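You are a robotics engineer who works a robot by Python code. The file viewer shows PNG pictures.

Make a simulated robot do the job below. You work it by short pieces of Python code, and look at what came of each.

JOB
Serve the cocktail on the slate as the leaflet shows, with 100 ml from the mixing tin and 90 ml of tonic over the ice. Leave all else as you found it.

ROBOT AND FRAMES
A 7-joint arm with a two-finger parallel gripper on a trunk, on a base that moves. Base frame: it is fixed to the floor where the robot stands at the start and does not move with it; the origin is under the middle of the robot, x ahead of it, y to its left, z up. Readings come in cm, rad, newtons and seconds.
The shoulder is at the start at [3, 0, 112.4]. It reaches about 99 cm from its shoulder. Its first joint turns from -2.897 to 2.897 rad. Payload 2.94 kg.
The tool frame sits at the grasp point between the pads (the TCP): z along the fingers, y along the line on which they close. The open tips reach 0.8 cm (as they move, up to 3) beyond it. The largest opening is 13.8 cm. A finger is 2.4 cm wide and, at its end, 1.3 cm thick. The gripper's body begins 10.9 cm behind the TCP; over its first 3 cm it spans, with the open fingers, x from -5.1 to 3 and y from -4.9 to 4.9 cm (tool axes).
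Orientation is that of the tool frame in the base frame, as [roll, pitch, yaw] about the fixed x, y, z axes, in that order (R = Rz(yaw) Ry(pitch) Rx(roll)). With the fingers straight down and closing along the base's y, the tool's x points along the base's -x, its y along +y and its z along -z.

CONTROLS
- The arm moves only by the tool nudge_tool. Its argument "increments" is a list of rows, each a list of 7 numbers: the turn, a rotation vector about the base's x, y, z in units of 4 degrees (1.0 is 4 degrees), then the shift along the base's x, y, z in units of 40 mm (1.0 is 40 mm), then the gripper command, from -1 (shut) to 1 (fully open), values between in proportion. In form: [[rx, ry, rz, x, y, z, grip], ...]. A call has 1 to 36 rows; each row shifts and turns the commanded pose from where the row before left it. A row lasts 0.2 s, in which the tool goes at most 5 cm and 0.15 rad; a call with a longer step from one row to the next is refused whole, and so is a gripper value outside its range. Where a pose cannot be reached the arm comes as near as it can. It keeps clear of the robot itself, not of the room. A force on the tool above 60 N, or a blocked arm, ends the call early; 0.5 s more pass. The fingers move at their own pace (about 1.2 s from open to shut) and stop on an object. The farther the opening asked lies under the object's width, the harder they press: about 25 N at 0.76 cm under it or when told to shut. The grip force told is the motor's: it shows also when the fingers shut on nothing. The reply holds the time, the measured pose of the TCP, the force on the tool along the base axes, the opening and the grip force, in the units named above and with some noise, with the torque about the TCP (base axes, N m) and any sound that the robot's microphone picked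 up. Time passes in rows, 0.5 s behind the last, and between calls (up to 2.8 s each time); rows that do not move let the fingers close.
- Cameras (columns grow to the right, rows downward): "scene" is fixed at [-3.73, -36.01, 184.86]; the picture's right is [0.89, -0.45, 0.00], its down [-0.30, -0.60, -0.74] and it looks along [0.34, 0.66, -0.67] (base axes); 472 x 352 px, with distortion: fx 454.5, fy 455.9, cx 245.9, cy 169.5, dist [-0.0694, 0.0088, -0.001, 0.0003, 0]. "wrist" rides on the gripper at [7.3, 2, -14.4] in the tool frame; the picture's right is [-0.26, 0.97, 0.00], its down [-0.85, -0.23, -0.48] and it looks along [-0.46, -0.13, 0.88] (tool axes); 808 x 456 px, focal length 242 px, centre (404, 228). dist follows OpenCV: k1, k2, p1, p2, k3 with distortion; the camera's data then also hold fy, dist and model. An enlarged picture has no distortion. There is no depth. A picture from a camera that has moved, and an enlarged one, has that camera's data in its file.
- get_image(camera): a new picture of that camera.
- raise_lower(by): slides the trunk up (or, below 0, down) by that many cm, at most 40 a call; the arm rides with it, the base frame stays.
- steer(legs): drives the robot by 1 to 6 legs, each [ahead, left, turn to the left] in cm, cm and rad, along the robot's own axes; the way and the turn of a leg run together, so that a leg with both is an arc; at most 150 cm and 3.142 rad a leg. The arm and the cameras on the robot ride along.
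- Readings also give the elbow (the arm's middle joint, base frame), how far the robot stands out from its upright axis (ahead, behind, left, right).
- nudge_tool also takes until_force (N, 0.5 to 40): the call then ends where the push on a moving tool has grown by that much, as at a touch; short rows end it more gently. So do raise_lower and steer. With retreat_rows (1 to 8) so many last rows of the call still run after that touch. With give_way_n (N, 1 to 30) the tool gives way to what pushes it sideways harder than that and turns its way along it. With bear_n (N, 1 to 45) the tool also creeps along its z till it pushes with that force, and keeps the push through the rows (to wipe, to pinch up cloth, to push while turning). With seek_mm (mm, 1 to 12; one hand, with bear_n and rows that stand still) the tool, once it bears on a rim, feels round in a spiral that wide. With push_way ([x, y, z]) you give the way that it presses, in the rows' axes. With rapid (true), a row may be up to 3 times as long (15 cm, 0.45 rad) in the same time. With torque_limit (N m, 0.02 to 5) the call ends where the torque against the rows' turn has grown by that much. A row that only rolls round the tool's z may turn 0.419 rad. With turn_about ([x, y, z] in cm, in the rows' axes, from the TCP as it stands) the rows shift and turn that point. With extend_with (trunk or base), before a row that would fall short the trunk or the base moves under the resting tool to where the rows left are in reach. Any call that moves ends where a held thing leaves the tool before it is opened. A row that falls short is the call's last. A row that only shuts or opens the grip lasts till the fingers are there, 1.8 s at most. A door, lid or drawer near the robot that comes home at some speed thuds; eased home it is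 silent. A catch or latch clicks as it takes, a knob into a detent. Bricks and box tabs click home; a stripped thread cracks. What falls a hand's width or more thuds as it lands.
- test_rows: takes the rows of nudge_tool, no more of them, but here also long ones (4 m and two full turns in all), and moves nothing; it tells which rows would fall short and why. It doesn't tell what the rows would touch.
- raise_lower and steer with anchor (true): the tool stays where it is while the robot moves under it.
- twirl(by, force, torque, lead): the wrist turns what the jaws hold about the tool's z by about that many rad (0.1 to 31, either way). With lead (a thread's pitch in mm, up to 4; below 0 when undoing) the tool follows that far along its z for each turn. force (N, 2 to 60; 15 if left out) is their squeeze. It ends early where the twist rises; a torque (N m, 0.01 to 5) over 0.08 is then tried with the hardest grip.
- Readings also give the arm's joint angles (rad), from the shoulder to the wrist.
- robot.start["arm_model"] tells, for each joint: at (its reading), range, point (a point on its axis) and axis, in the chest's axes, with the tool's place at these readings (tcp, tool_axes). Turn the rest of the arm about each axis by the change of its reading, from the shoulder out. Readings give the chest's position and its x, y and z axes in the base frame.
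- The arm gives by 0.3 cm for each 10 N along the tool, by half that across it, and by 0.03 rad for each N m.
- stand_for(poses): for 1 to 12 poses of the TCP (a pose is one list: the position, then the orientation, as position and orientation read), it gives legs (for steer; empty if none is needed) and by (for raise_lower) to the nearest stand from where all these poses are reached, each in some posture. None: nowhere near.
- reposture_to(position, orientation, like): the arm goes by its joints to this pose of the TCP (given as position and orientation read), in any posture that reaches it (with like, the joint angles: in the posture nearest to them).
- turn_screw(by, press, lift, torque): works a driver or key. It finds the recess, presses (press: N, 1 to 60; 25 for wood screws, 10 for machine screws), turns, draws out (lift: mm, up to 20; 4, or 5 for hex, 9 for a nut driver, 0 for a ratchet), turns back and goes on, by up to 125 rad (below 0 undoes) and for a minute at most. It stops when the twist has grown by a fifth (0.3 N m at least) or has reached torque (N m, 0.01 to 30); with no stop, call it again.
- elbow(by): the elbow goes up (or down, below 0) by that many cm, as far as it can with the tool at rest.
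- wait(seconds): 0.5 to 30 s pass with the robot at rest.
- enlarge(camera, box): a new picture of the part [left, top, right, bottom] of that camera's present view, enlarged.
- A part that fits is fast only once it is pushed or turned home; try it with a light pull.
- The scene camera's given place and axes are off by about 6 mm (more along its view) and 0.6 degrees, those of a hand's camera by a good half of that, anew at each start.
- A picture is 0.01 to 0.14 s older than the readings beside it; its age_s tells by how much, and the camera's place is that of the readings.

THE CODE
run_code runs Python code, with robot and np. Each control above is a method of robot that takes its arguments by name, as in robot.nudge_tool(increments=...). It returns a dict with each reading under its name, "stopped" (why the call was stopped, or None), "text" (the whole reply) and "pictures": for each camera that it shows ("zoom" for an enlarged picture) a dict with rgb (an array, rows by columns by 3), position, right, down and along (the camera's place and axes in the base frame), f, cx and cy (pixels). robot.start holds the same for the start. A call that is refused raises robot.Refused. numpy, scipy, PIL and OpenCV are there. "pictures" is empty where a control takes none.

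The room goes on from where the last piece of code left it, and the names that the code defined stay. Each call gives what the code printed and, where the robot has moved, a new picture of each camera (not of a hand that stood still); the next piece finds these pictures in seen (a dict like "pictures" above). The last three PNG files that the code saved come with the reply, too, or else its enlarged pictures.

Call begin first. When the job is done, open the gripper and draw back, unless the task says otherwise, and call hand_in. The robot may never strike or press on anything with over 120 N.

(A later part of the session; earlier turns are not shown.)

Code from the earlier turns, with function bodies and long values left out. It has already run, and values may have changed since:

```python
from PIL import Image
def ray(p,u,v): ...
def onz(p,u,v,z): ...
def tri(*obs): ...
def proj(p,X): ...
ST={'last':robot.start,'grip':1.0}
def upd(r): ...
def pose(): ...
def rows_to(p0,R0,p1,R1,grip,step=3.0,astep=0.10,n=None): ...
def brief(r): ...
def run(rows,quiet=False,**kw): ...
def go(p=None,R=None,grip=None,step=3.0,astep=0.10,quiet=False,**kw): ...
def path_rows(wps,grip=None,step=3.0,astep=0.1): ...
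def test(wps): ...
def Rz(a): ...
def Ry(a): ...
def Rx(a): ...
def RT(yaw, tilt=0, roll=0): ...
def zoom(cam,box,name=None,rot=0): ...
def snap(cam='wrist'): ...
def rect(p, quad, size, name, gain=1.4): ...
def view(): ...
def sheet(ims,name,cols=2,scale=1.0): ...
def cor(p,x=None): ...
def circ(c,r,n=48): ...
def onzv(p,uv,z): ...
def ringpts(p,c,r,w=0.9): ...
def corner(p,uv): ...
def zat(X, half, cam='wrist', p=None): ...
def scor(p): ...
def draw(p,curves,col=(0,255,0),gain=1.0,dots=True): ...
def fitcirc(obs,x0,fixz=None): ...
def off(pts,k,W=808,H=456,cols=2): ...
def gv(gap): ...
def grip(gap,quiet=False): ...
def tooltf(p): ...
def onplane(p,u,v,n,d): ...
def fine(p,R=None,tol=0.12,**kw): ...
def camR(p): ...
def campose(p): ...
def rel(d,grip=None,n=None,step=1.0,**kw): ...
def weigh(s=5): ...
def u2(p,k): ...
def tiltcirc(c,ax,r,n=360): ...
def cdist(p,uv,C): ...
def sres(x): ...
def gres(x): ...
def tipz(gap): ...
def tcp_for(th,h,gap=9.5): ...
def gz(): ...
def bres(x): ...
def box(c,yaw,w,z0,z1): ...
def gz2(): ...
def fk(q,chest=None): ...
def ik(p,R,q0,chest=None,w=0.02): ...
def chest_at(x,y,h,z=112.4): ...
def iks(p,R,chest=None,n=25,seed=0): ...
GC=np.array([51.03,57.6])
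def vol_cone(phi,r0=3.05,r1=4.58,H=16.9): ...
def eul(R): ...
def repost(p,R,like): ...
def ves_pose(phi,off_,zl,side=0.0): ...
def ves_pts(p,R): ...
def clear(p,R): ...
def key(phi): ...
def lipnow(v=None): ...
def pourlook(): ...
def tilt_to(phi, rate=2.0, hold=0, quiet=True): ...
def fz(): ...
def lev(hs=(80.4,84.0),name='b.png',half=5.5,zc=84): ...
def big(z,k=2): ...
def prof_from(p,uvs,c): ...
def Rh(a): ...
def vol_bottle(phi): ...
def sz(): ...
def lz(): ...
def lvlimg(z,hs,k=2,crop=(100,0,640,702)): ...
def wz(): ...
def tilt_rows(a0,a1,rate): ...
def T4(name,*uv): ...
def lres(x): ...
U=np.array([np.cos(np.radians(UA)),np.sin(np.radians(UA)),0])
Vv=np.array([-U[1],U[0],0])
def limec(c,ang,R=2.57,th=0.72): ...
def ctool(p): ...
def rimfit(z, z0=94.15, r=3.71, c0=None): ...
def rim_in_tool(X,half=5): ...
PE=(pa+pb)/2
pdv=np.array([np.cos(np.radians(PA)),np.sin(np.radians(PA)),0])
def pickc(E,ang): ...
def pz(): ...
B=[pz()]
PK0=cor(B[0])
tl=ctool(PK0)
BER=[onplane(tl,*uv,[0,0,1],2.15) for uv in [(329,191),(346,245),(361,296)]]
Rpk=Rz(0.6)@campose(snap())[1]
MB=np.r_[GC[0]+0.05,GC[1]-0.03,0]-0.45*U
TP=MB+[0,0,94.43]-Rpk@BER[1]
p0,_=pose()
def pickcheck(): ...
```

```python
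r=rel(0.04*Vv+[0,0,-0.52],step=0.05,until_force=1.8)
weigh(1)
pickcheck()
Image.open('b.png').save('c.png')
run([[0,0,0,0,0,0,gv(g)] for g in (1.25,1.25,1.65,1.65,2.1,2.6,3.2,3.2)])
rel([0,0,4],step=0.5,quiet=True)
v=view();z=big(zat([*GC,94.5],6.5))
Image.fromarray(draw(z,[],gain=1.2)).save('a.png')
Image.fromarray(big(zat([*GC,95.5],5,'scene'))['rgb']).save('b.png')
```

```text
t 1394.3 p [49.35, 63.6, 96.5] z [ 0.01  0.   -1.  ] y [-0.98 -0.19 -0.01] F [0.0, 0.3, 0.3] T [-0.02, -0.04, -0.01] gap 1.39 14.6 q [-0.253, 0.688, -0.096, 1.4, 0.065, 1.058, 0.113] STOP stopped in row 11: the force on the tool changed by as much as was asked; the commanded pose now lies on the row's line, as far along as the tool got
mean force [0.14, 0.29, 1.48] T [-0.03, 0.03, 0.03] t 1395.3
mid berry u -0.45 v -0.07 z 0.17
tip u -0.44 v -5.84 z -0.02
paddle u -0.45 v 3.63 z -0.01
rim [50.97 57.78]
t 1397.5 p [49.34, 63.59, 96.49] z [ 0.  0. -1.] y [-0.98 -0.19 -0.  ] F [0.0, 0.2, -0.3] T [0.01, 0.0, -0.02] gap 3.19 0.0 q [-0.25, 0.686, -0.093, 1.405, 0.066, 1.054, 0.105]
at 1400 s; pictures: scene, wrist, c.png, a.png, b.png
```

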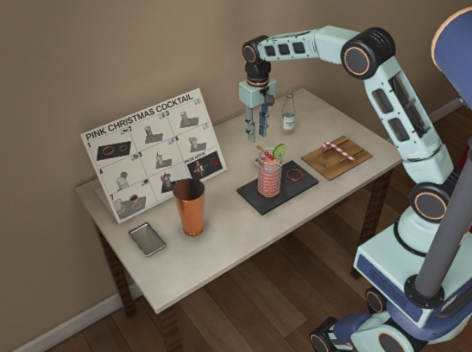

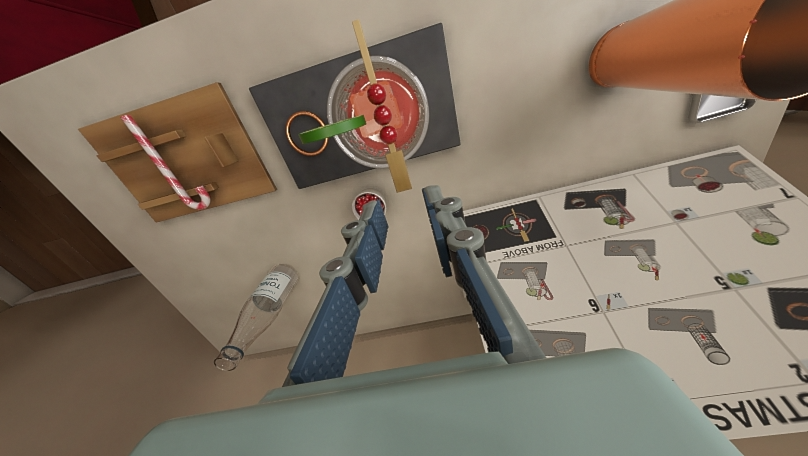

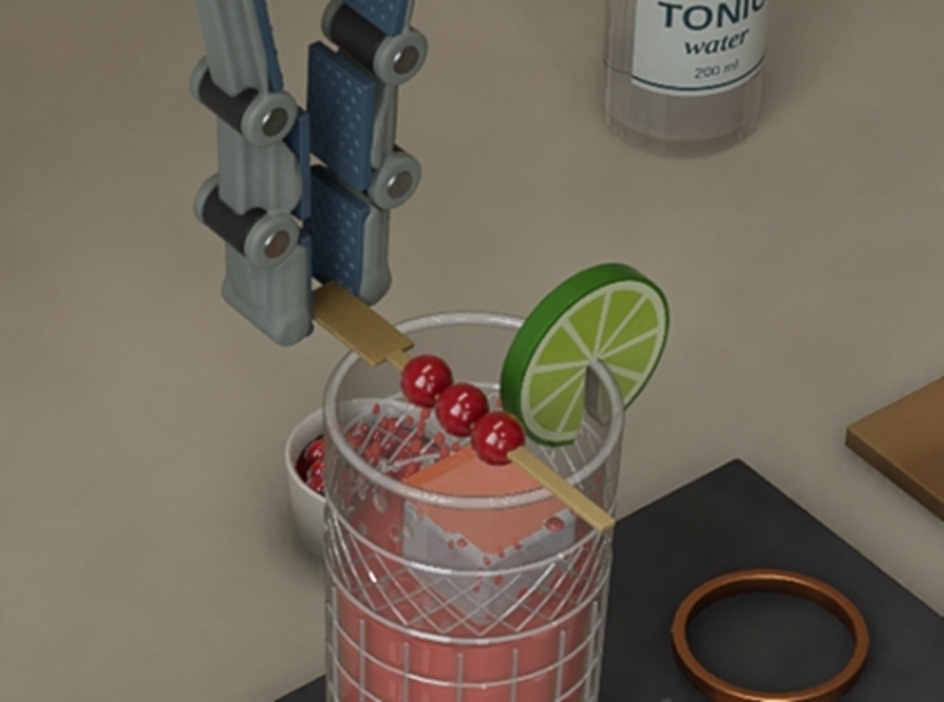

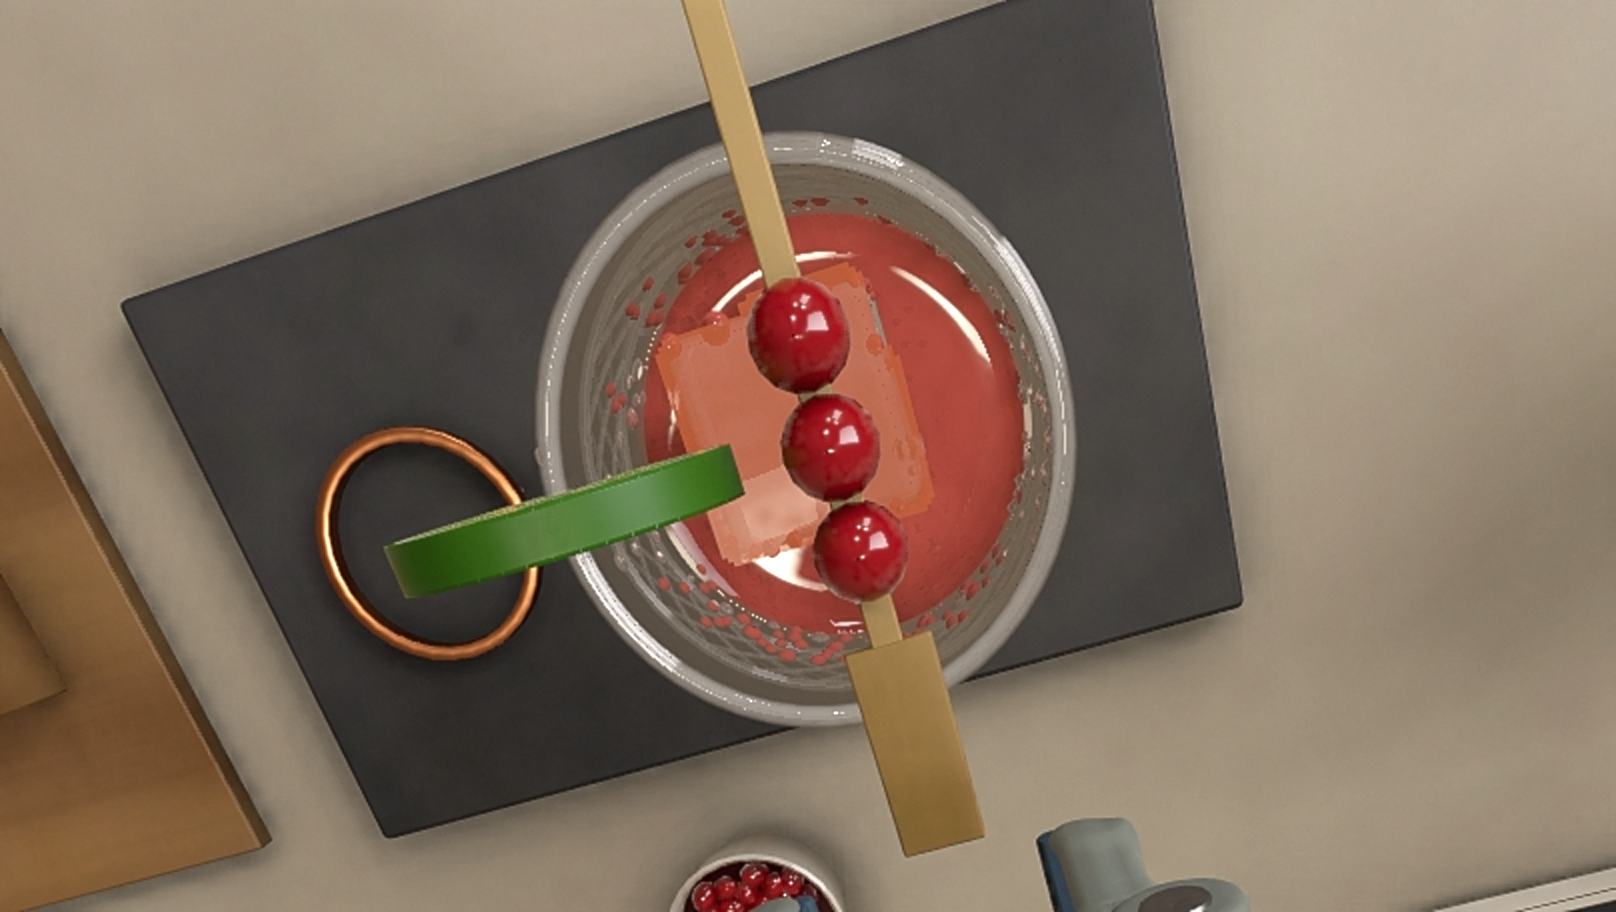

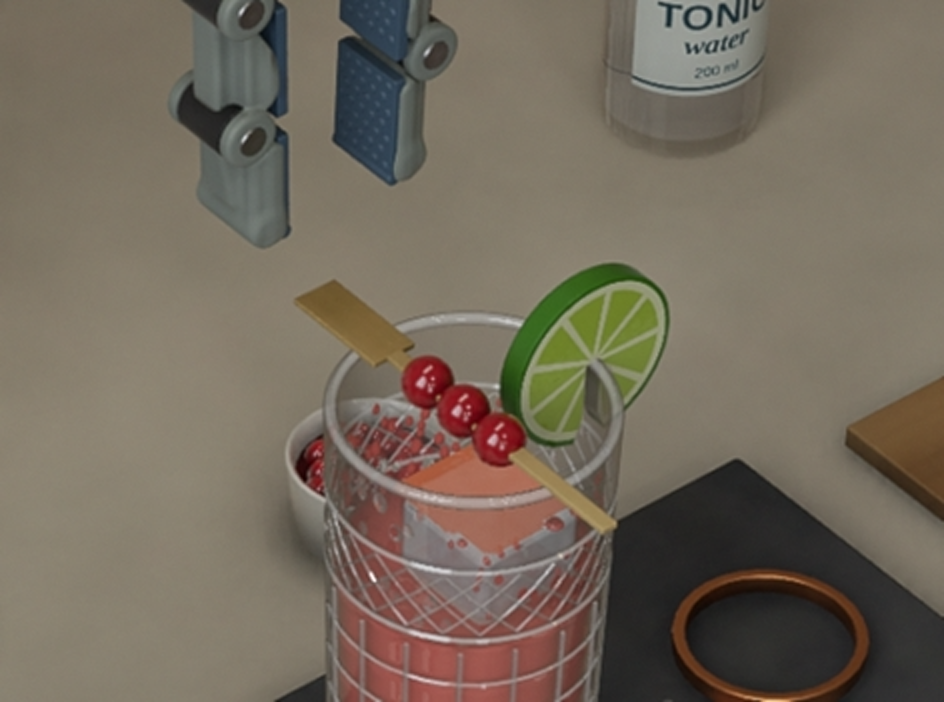

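```python
CE=np.array([84.63,55.70,80.6]);CA=100.1
ca=np.array([np.cos(np.radians(CA)),np.sin(np.radians(CA)),0]);cb=np.array([-ca[1],ca[0],0])
def cane_sb(r=0.0,n=14):
    th=np.linspace(0,np.pi,n);R=1.5+r
    P=[(s,-r) for s in np.linspace(0,11.7,16)]+[(11.7+R*np.sin(t),1.5-R*np.cos(t)) for t in th]+[(11.1,3+r),(10.5,3+r)]
    return np.array(P)
def canec(E,a,b,rs=(-0.6,0.6)):
    return [E+cane_sb(r)[:,:1]*a+cane_sb(r)[:,1:]*b for r in rs]
Rc0=RT(CA,-15);zc0=Rc0[:,2]
CG=CE+6.2*ca;Pc=CG-zc0*1.9
test([([62,60,104],RT(100,0)),([80,60,98],Rc0),(Pc-zc0*4,Rc0),(Pc,Rc0)])
go([56,62,104],RT(100,0),step=2,quiet=True)
go([80,60,98],Rc0,grip=gv(3.2),step=2,quiet=True)
r=fine(Pc-zc0*2.6,Rc0,step=1.0)
v=view();print(campose(v)[0],Pc-zc0*2.6);z=big(zat(CE+7*ca,8))
Image.fromarray(draw(z,canec(CE,ca,cb),gain=1.2)).save('a.png');CZ=z
```

```text
every row is in reach
t 1407.9 p [83.39, 62.92, 85.13] z [ 0.05 -0.26 -0.96] y [-0.98 -0.18 -0.  ] F [-0.1, 0.4, -0.5] T [-0.03, 0.01, 0.0] gap 3.19 0.1 q [0.274, 0.99, -0.168, 1.227, 0.035, 1.176, -0.428]  
[83.46 63.11 85.12] [83.34 62.95 84.95]
at 1408 s; pictures: scene, wrist, a.png
```

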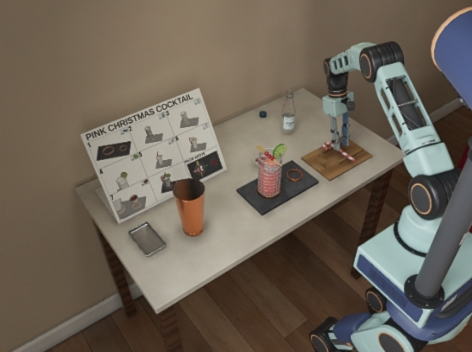

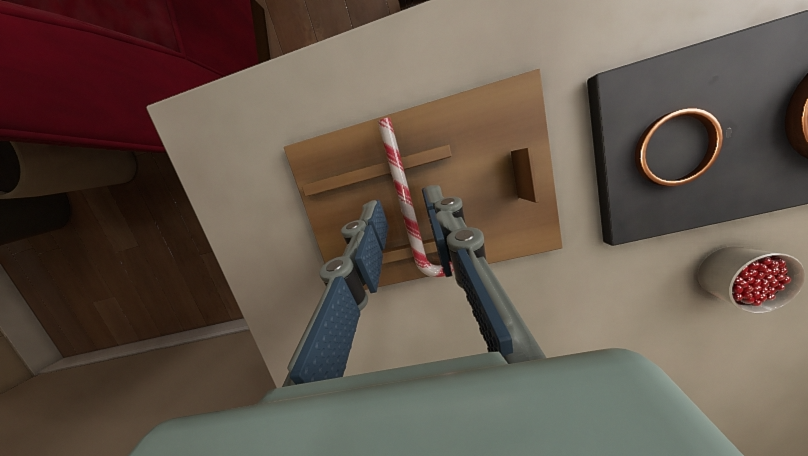

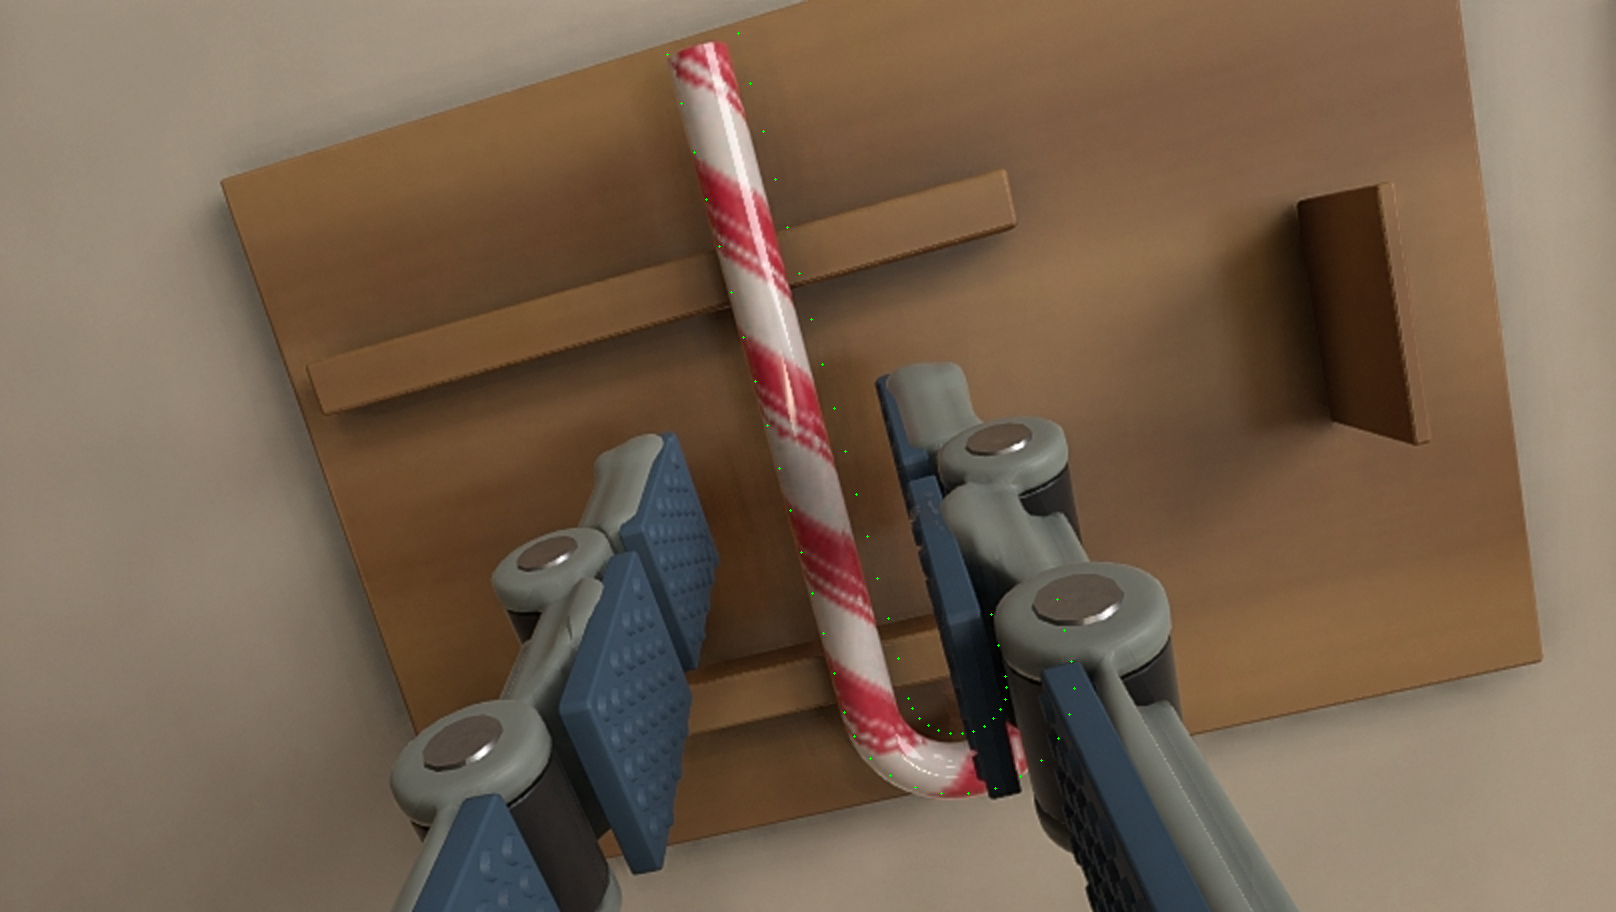

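```python
r=rel(zc0*2.8,step=0.25,until_force=2.5)
r=run([[0,0,0,0,0,0,gv(g)] for g in (2.3,1.6,1.1,0.3,0.3,0.3,0.3)])
v=view();tc_,Rc_=campose(v);print(tc_)
def cz():return robot.enlarge(camera='wrist',box=[260,90,600,310])['pictures']['zoom']
B=[cz()];C0=cor(B[0]);SB=[zat(CE+8*ca,6,'scene')]
rel([0,0,1.2],step=0.2);B.append(cz());weigh(6);B.append(cz());SB.append(zat(CE+8*ca,6,'scene'))
sheet([big(C0)],'a.png',cols=1);sheet(B[1:],'b.png');sheet([big(s_) for s_ in SB],'c.png')
```

```text
t 1411.2 p [83.44, 62.23, 82.22] z [ 0.05 -0.26 -0.96] y [-0.98 -0.18 -0.  ] F [0.0, 0.1, 0.2] T [0.01, 0.01, -0.01] gap 3.19 0.0 q [0.278, 1.019, -0.164, 1.26, 0.037, 1.115, -0.429]  
t 1413.6 p [83.41, 62.22, 82.21] z [ 0.05 -0.25 -0.97] y [-0.98 -0.17 -0.01] F [0.1, -0.8, 0.1] T [0.03, -0.01, -0.01] gap 0.99 18.1 q [0.276, 1.014, -0.166, 1.269, 0.038, 1.105, -0.422]  
[83.5  62.27 82.37]
t 1415.8 p [83.57, 62.2, 83.54] z [ 0.05 -0.25 -0.97] y [-0.98 -0.17 -0.01] F [-0.3, 0.2, -0.1] T [-0.01, 0.0, 0.0] gap 0.99 18.0 q [0.276, 0.991, -0.168, 1.272, 0.037, 1.122, -0.424]  
mean force [-0.02, 0.07, -0.09] T [-0.02, 0.05, 0.01] t 1421.8
at 1422 s; pictures: scene, wrist, a.png, b.png, c.png
```

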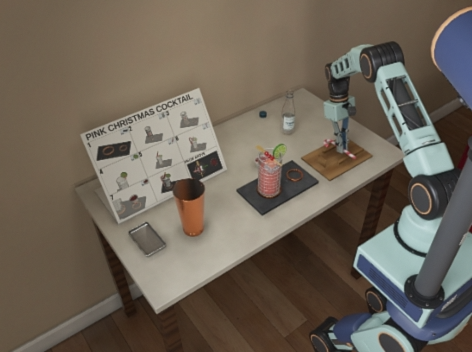

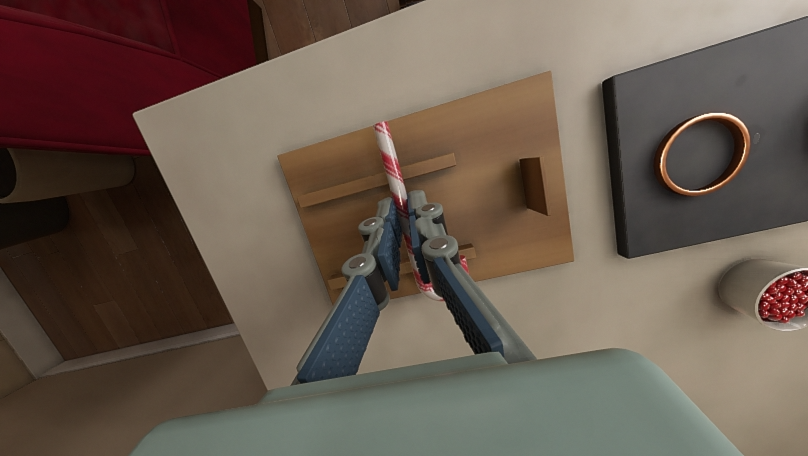

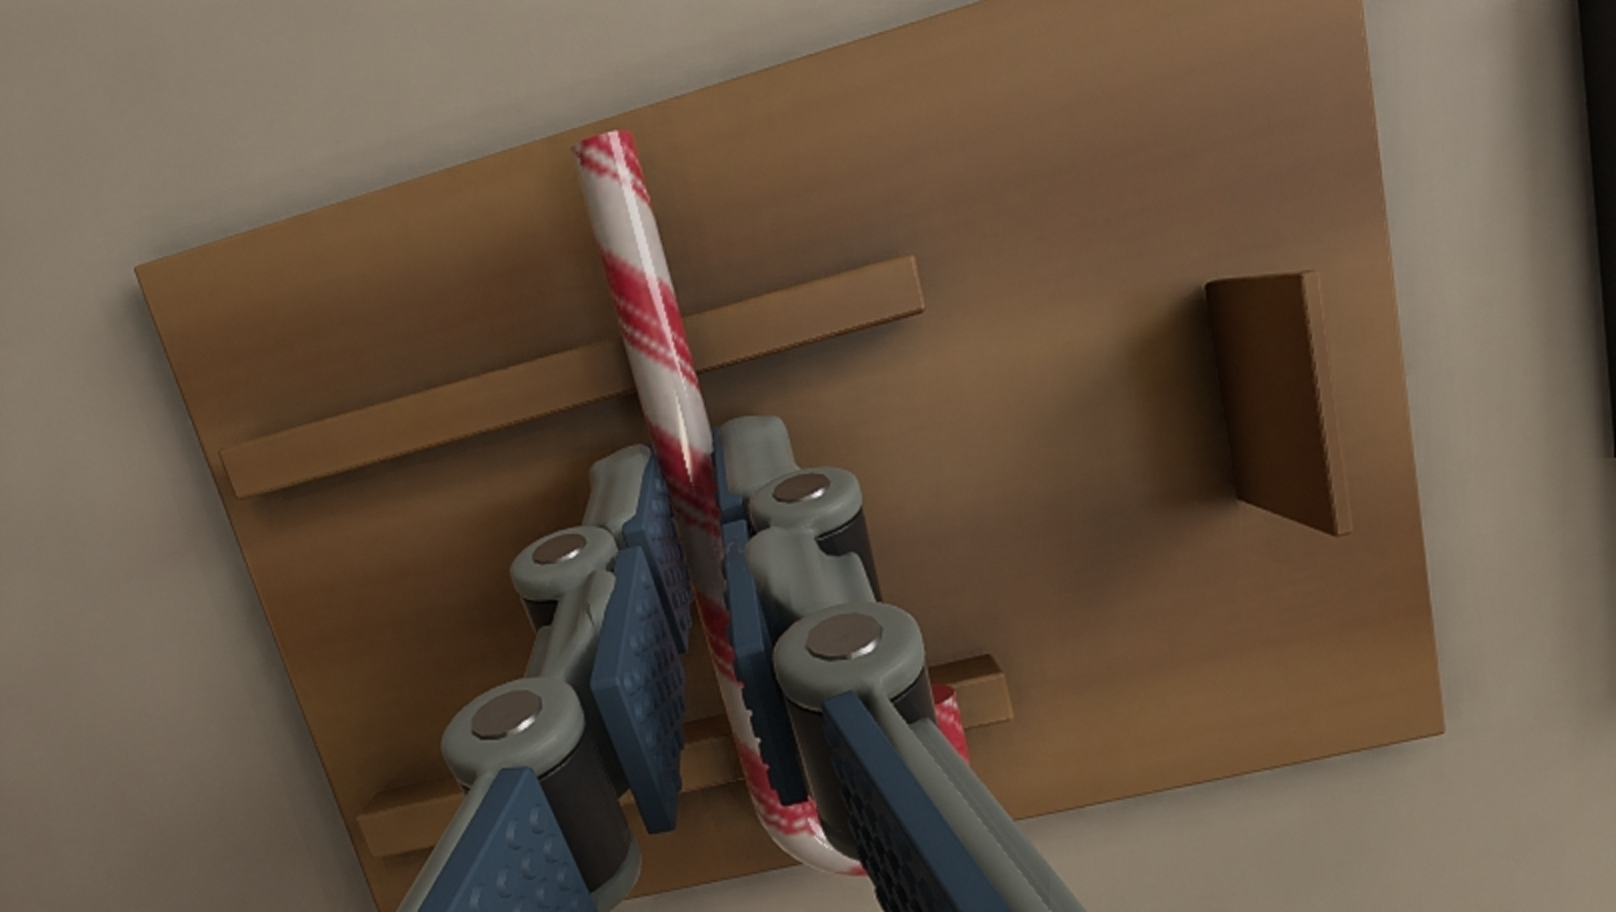

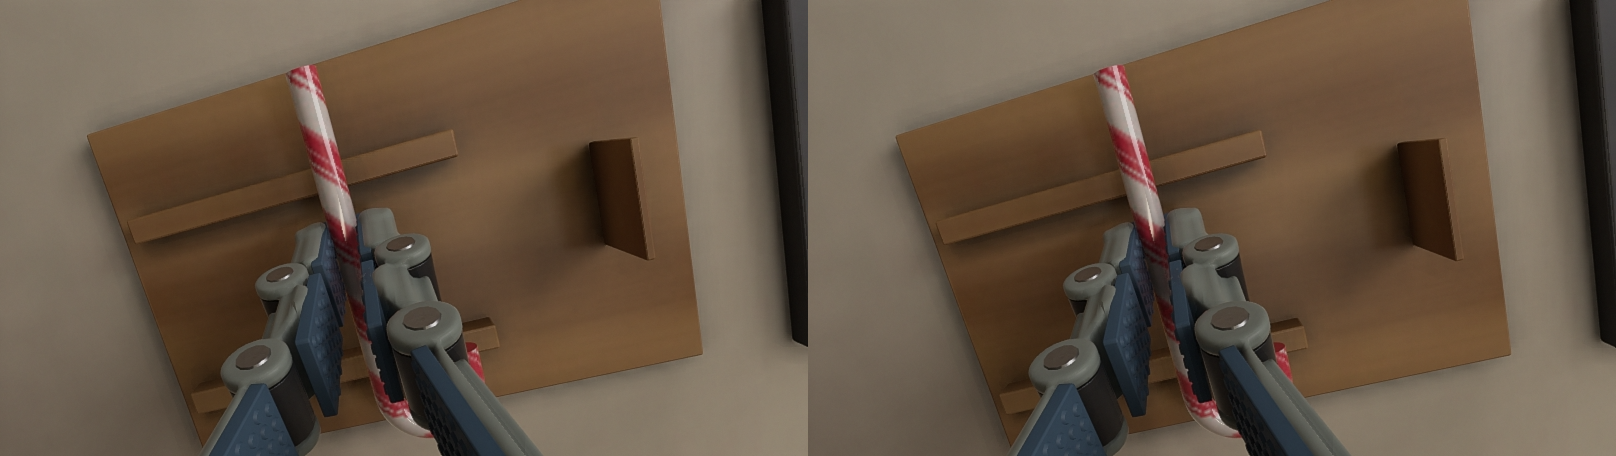

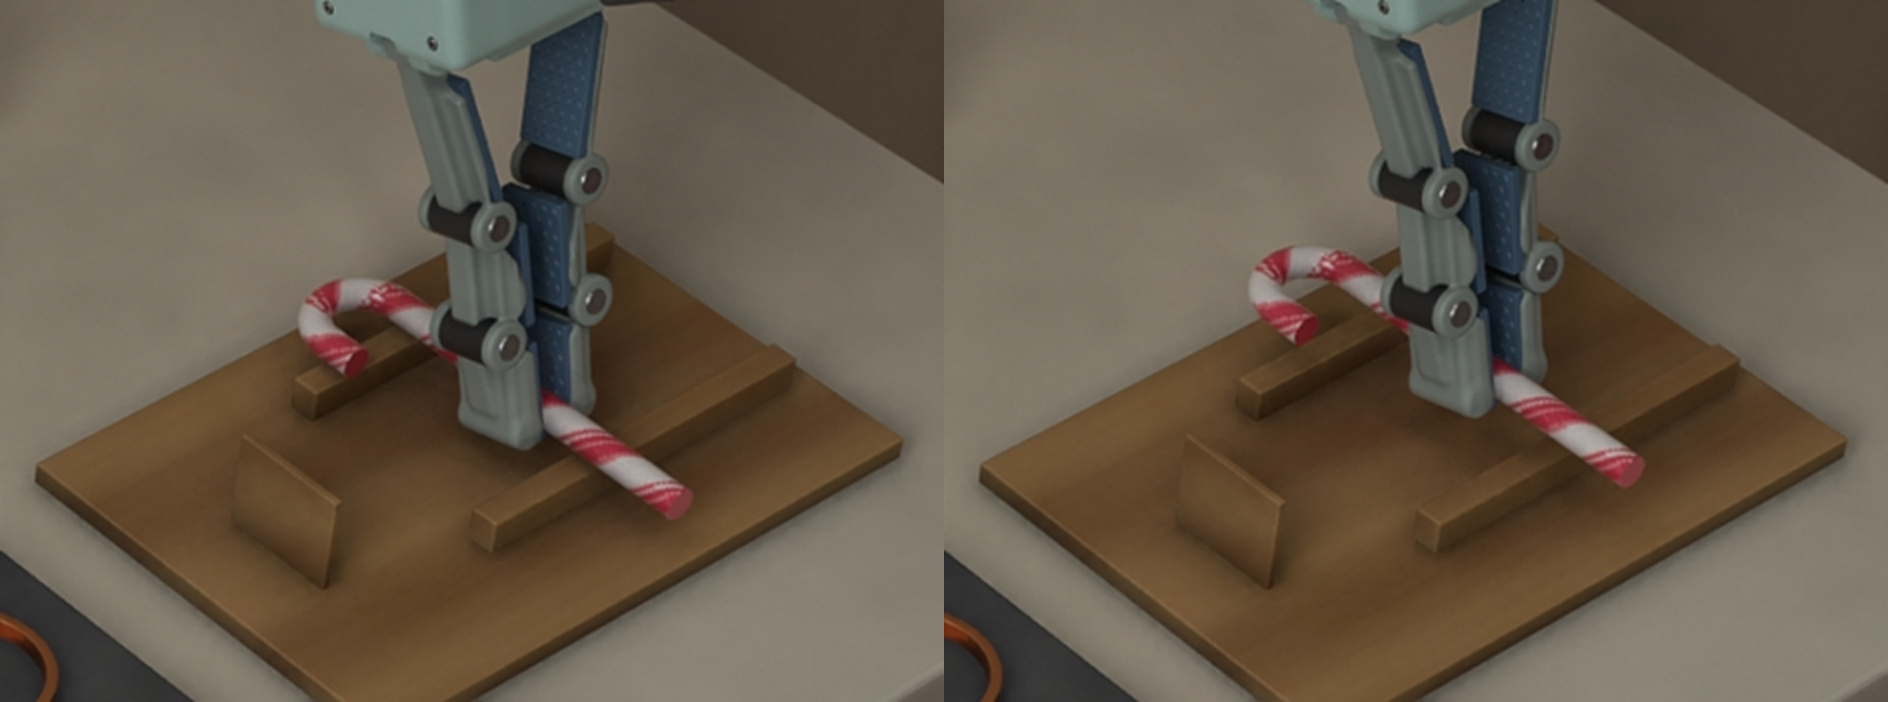

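```python
Ew=onz(C0,301,70,80.55);print(Ew)
CANE={'E':Rc_.T@(Ew-tc_),'a':Rc_.T@ca,'b':Rc_.T@cb};print(CANE)
p0,R0=pose()
run(path_rows([(p0+[0,0,6],R0),([68,57,107],RT(100,0))],step=1.6),quiet=True)
r=upd(robot.steer(legs=[[-8,24,0]]));print(r['robot x, y, heading'],r['position'])
TIN2=np.array([22.6,54.0])
def cane_pose(H,bdir,tilt=0):
    # H: world place of the hook's inner top; bdir: level direction shaft->short leg; tilt: lower end outward (deg)
    t=np.radians(tilt);bdir=np.array(bdir,float);a=np.cos(t)*np.array([0,0,1.])+np.sin(t)*bdir;b=np.cos(t)*bdir-np.sin(t)*np.array([0,0,1.])
    Mw=np.stack([a,b,np.cross(a,b)],1);Mt=np.stack([CANE['a'],CANE['b'],np.cross(CANE['a'],CANE['b'])],1)
    R=Mw@Mt.T;C=np.array(H,float)-[0,0,1.0]
    return C-R@(CANE['E']+11.7*CANE['a']+1.5*CANE['b']),R
HT=np.r_[TIN2,95.1]+4.58*U
p1,R1=cane_pose(HT+[0,0,3.5],-U,4);p2,R2=cane_pose(HT,-U,4);print(p1,p2,R1[:,2])
wp=[([38,48,105],RT(100,20)),([35,48,101],RT(100,55)),(p1+2.5*U-4*Vv+[0,0,1],R1),(p1,R1),(p2,R2),(p2-8*R2[:,2],R2)]
test(wp)
```

```text
[84.64 55.77 80.55]
{'E': array([ 5.91, -0.  ,  3.47]), 'a': array([-0.97,  0.  , -0.26]), 'b': array([ 0.01,  1.  , -0.  ])}
[47.02, -5.0, 1.723] [45.44, 45.46, 107.0]
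[29.27 53.4  92.62] [29.27 53.4  89.12] [-0.16  0.95 -0.26]
every row is in reach
at 1429 s; pictures: scene, wrist
```

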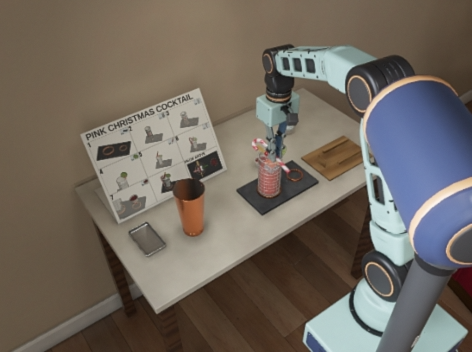

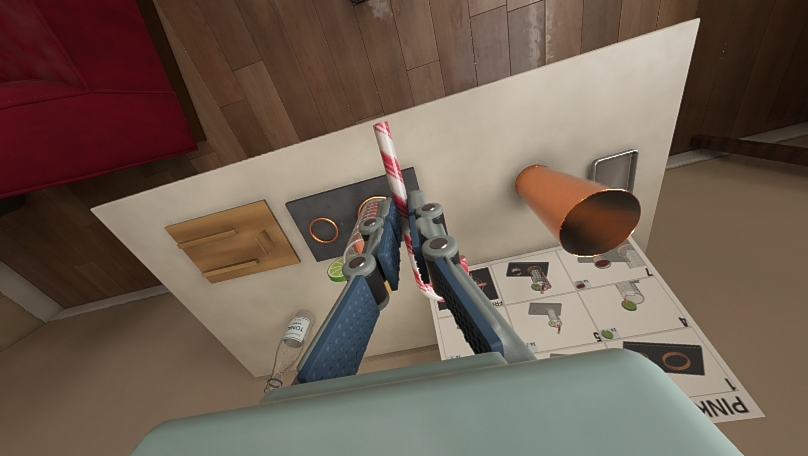

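```python
p1,R1=cane_pose(HT+0.35*U+[0,0,3.3],-U,8)
wp=[([38,48,105],RT(100,20)),([35,48,101],RT(100,55)),(p1+2.5*U-4*Vv+[0,0,1],R1),(p1+2*U+[0,0,0.5],R1)]
r=run(path_rows(wp,step=1.6,astep=0.07));print(r['elbow'])
r=fine(p1,R1,step=0.4,until_force=2.5)
def canenow(v=None):
    t,R=campose(v) if v is not None else pose();return t+R@CANE['E'],R@CANE['a'],R@CANE['b']
def canelook(c,zr,rr,X):
    v=view();E_,a_,b_=canenow(v);H=E_+11.7*a_+1.5*b_+[0,0,1.0];d=H-np.r_[c,zr];print('hook inner top u %.2f v %.2f z %.2f'%(d@U,d@Vv,d[2]))
    cur=canec(E_,a_,b_,(-0.5,0.5))+[circ([*c,zr],rr,90)]
    Image.fromarray(draw(big(zat(X,7)),cur,gain=1.3)).save('a.png')
    Image.fromarray(draw(big(zat(X,8,'scene')),cur,gain=1.3)).save('b.png')
canelook(TIN2,95.1,4.6,HT+[0,0,-1])
```

```text
t 1433.8 p [32.37, 53.99, 93.03] z [-0.14  0.96 -0.25] y [-0.97 -0.18 -0.13] F [-0.1, 0.5, -0.5] T [0.04, -0.01, 0.01] gap 0.99 18.3 q [-0.417, 0.822, -0.246, 2.337, 0.206, -1.274, 0.042]  
[31.51, 22.53, 134.03]
t 1436.3 p [29.84, 53.44, 92.56] z [-0.14  0.96 -0.26] y [-0.97 -0.18 -0.14] F [-0.8, -0.2, -0.6] T [-0.02, -0.01, 0.0] gap 0.99 18.4 q [-0.461, 0.829, -0.213, 2.321, 0.279, -1.264, 0.016]  
hook inner top u 4.89 v -0.06 z 3.30
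at 1437 s; pictures: scene, wrist, a.png, b.png
```

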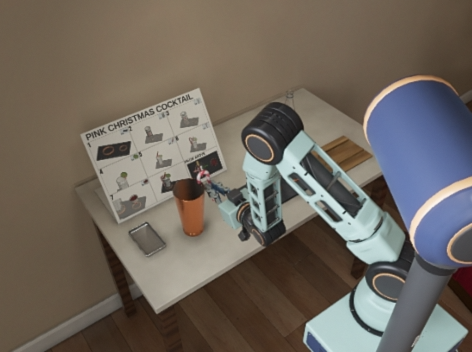

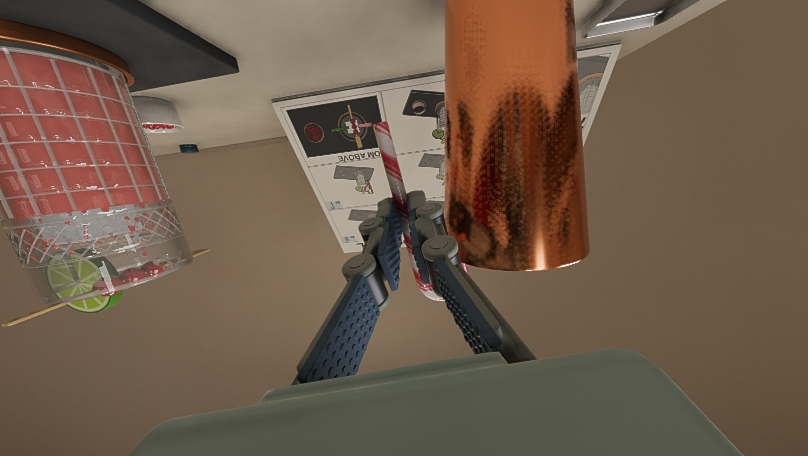

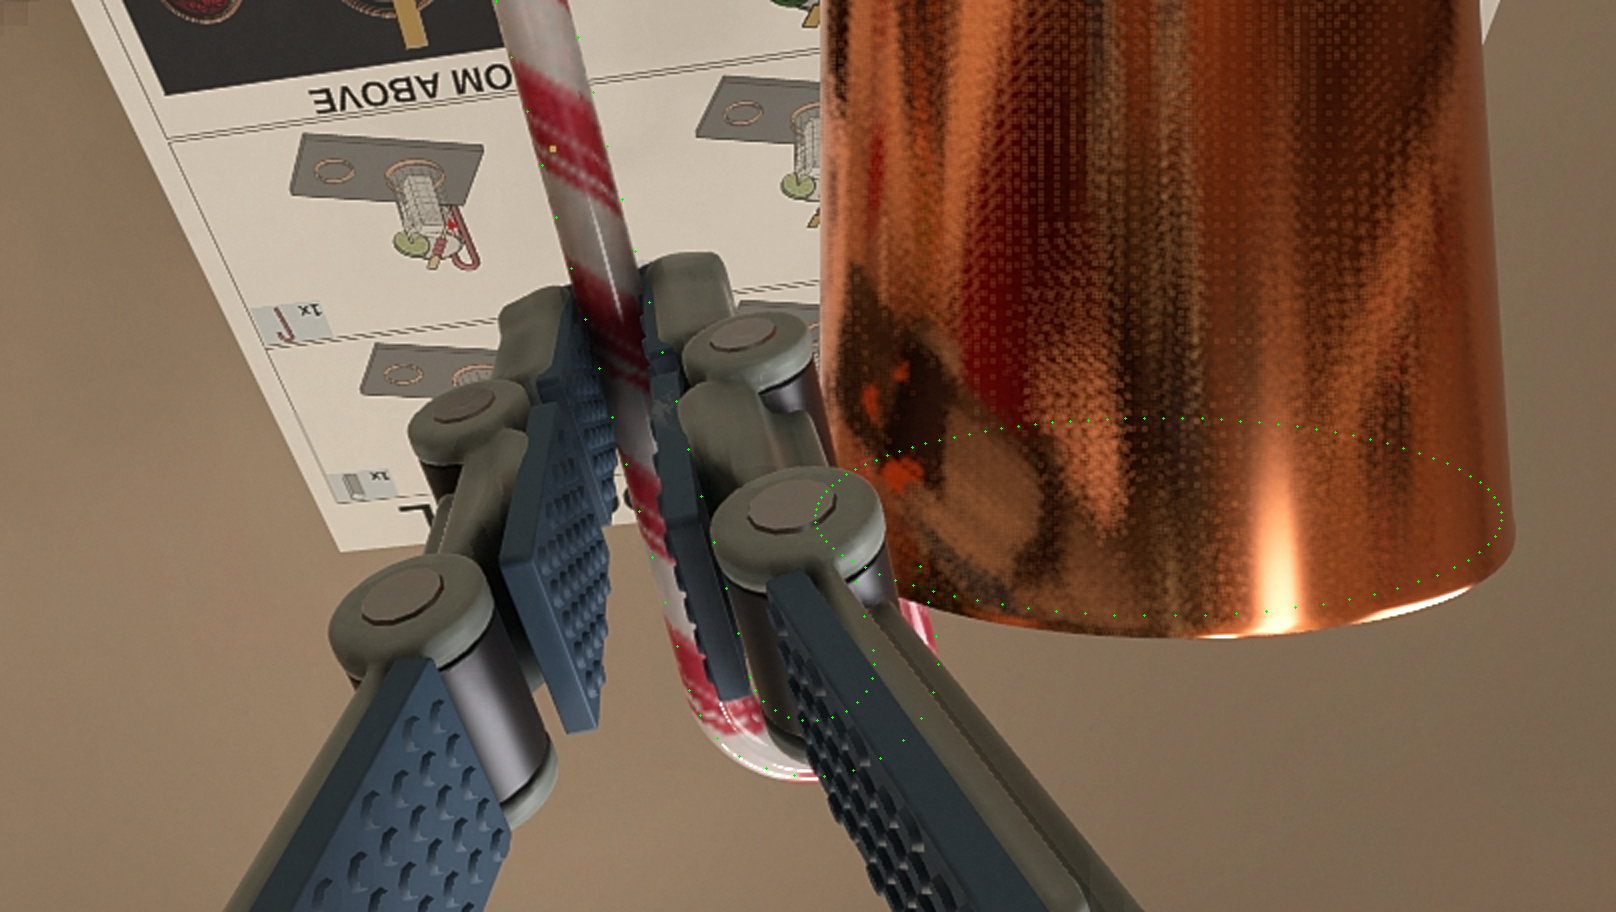

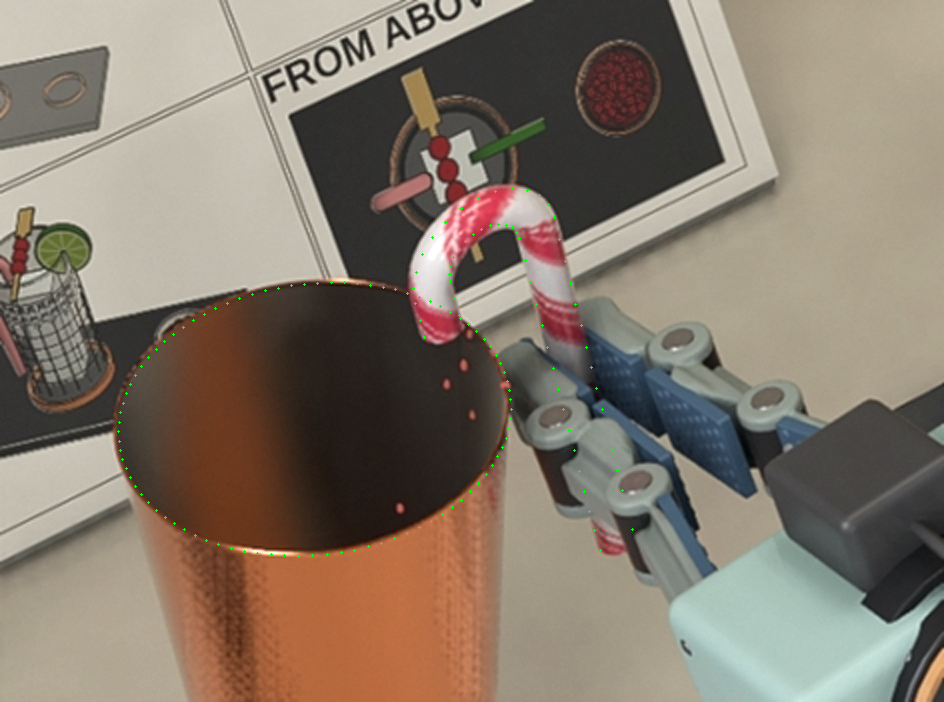

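```python
r=rel(-0.15*U+[0,0,-2.2],step=0.2,until_force=2)
if not r['stopped']:
    r=rel(-0.25*U+[0,0,-0.5],step=0.1,until_force=2)
if not r['stopped']:
    r=rel([0,0,-0.9],step=0.06,until_force=1.8)
weigh(1.5)
canelook(TIN2,95.1,4.6,HT+[0,0,-2])
```

```text
t 1439.7 p [29.85, 53.55, 90.46] z [-0.14  0.96 -0.26] y [-0.97 -0.18 -0.13] F [0.1, 0.3, 0.0] T [0.03, -0.01, 0.02] gap 0.99 18.8 q [-0.454, 0.899, -0.202, 2.29, 0.286, -1.3, 0.028]  
t 1441.3 p [29.44, 53.42, 89.9] z [-0.14  0.96 -0.26] y [-0.97 -0.18 -0.14] F [0.1, -0.6, -0.3] T [0.02, -0.01, 0.01] gap 0.99 17.9 q [-0.459, 0.915, -0.195, 2.283, 0.298, -1.309, 0.028]  
t 1443.9 p [29.54, 53.37, 89.65] z [-0.14  0.96 -0.25] y [-0.97 -0.18 -0.13] F [0.3, -0.2, -0.1] T [0.02, 0.04, -0.04] gap 0.99 18.0 q [-0.456, 0.927, -0.195, 2.278, 0.297, -1.314, 0.031] STOP stopped in row 11: the force on the tool changed by as much as was asked; the commanded pose now lies on the row's line, as far along as the tool got
mean force [-0.26, -0.06, 0.83] T [0.02, 0.02, 0.01] t 1445.4
hook inner top u 4.59 v 0.18 z 0.31
at 1446 s; pictures: scene, wrist, a.png, b.png
```

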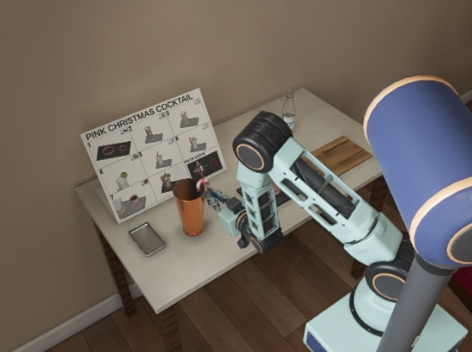

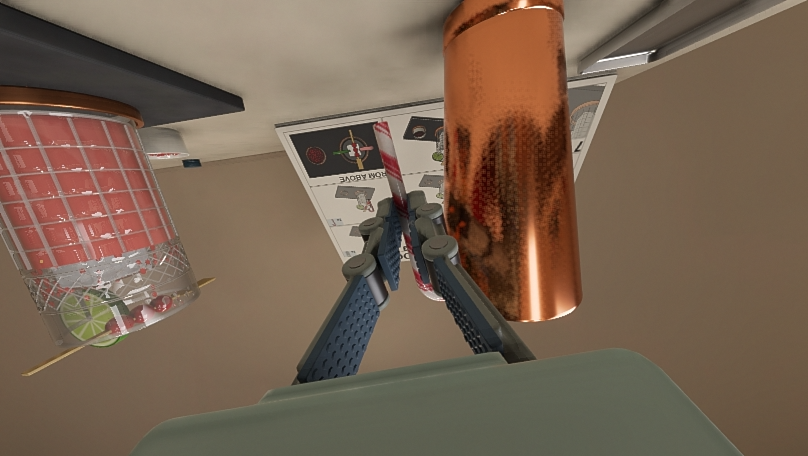

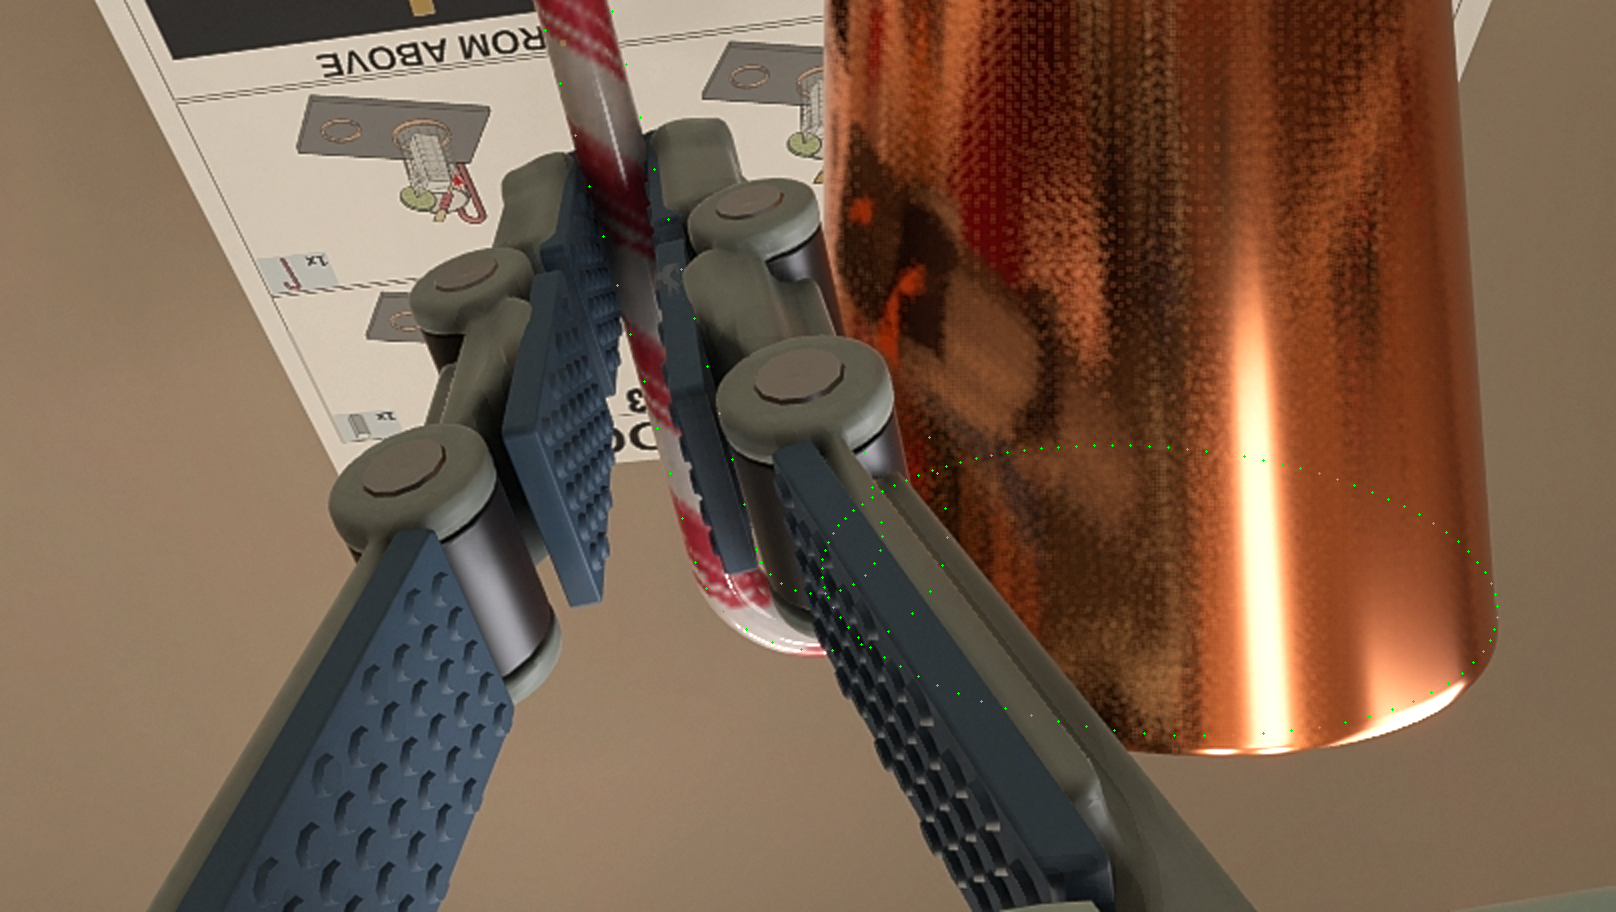

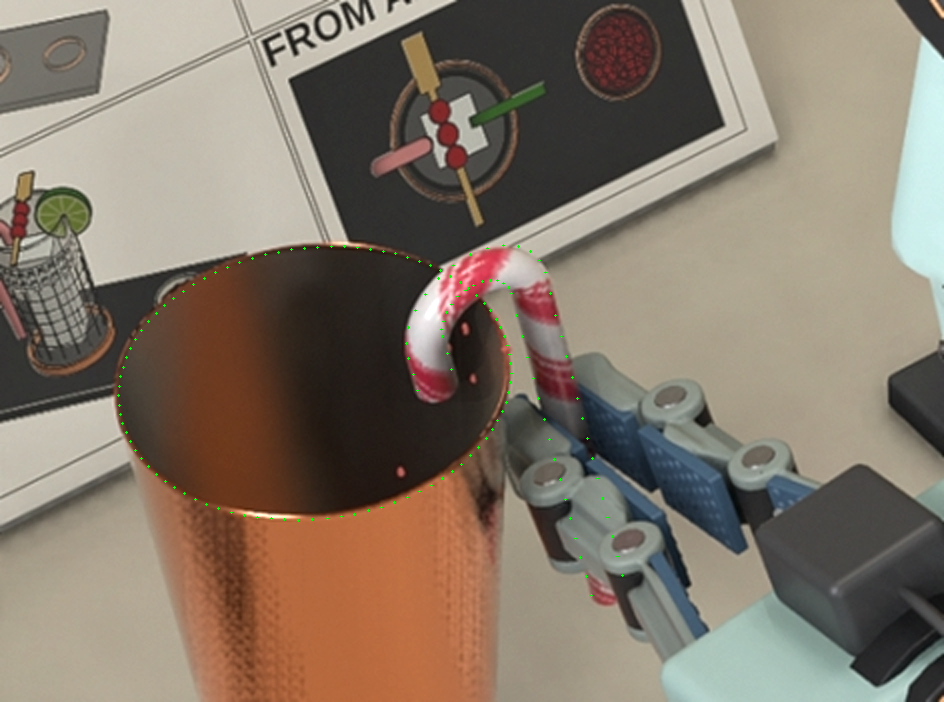

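```python
import inspect
weigh(1);brief(ST['last'])
X=np.array([27.5,54.9,92.0])
canelook(TIN2,95.25,4.6,X)
Image.fromarray(big(snap('scene'))['rgb']).save('c.png')
print(canenow(),HT)
```

```text
mean force [-0.5, 0.0, 0.45] T [0.02, 0.01, -0.01] t 1447.0
t 1447.0 p [29.54, 53.38, 89.65] z [-0.14  0.96 -0.25] y [-0.97 -0.18 -0.13] F [-0.5, 0.1, -0.3] T [0.02, 0.01, -0.01] gap 0.99 17.9 q [-0.456, 0.927, -0.195, 2.278, 0.297, -1.314, 0.031]  
hook inner top u 4.60 v 0.18 z 0.16
(array([30.08, 55.34, 83.11]), array([-0.14, -0.03,  0.99]), array([-0.97, -0.18, -0.14])) [27.1  54.84 95.1 ]
at 1447 s; pictures: scene, wrist, a.png, b.png, c.png
```

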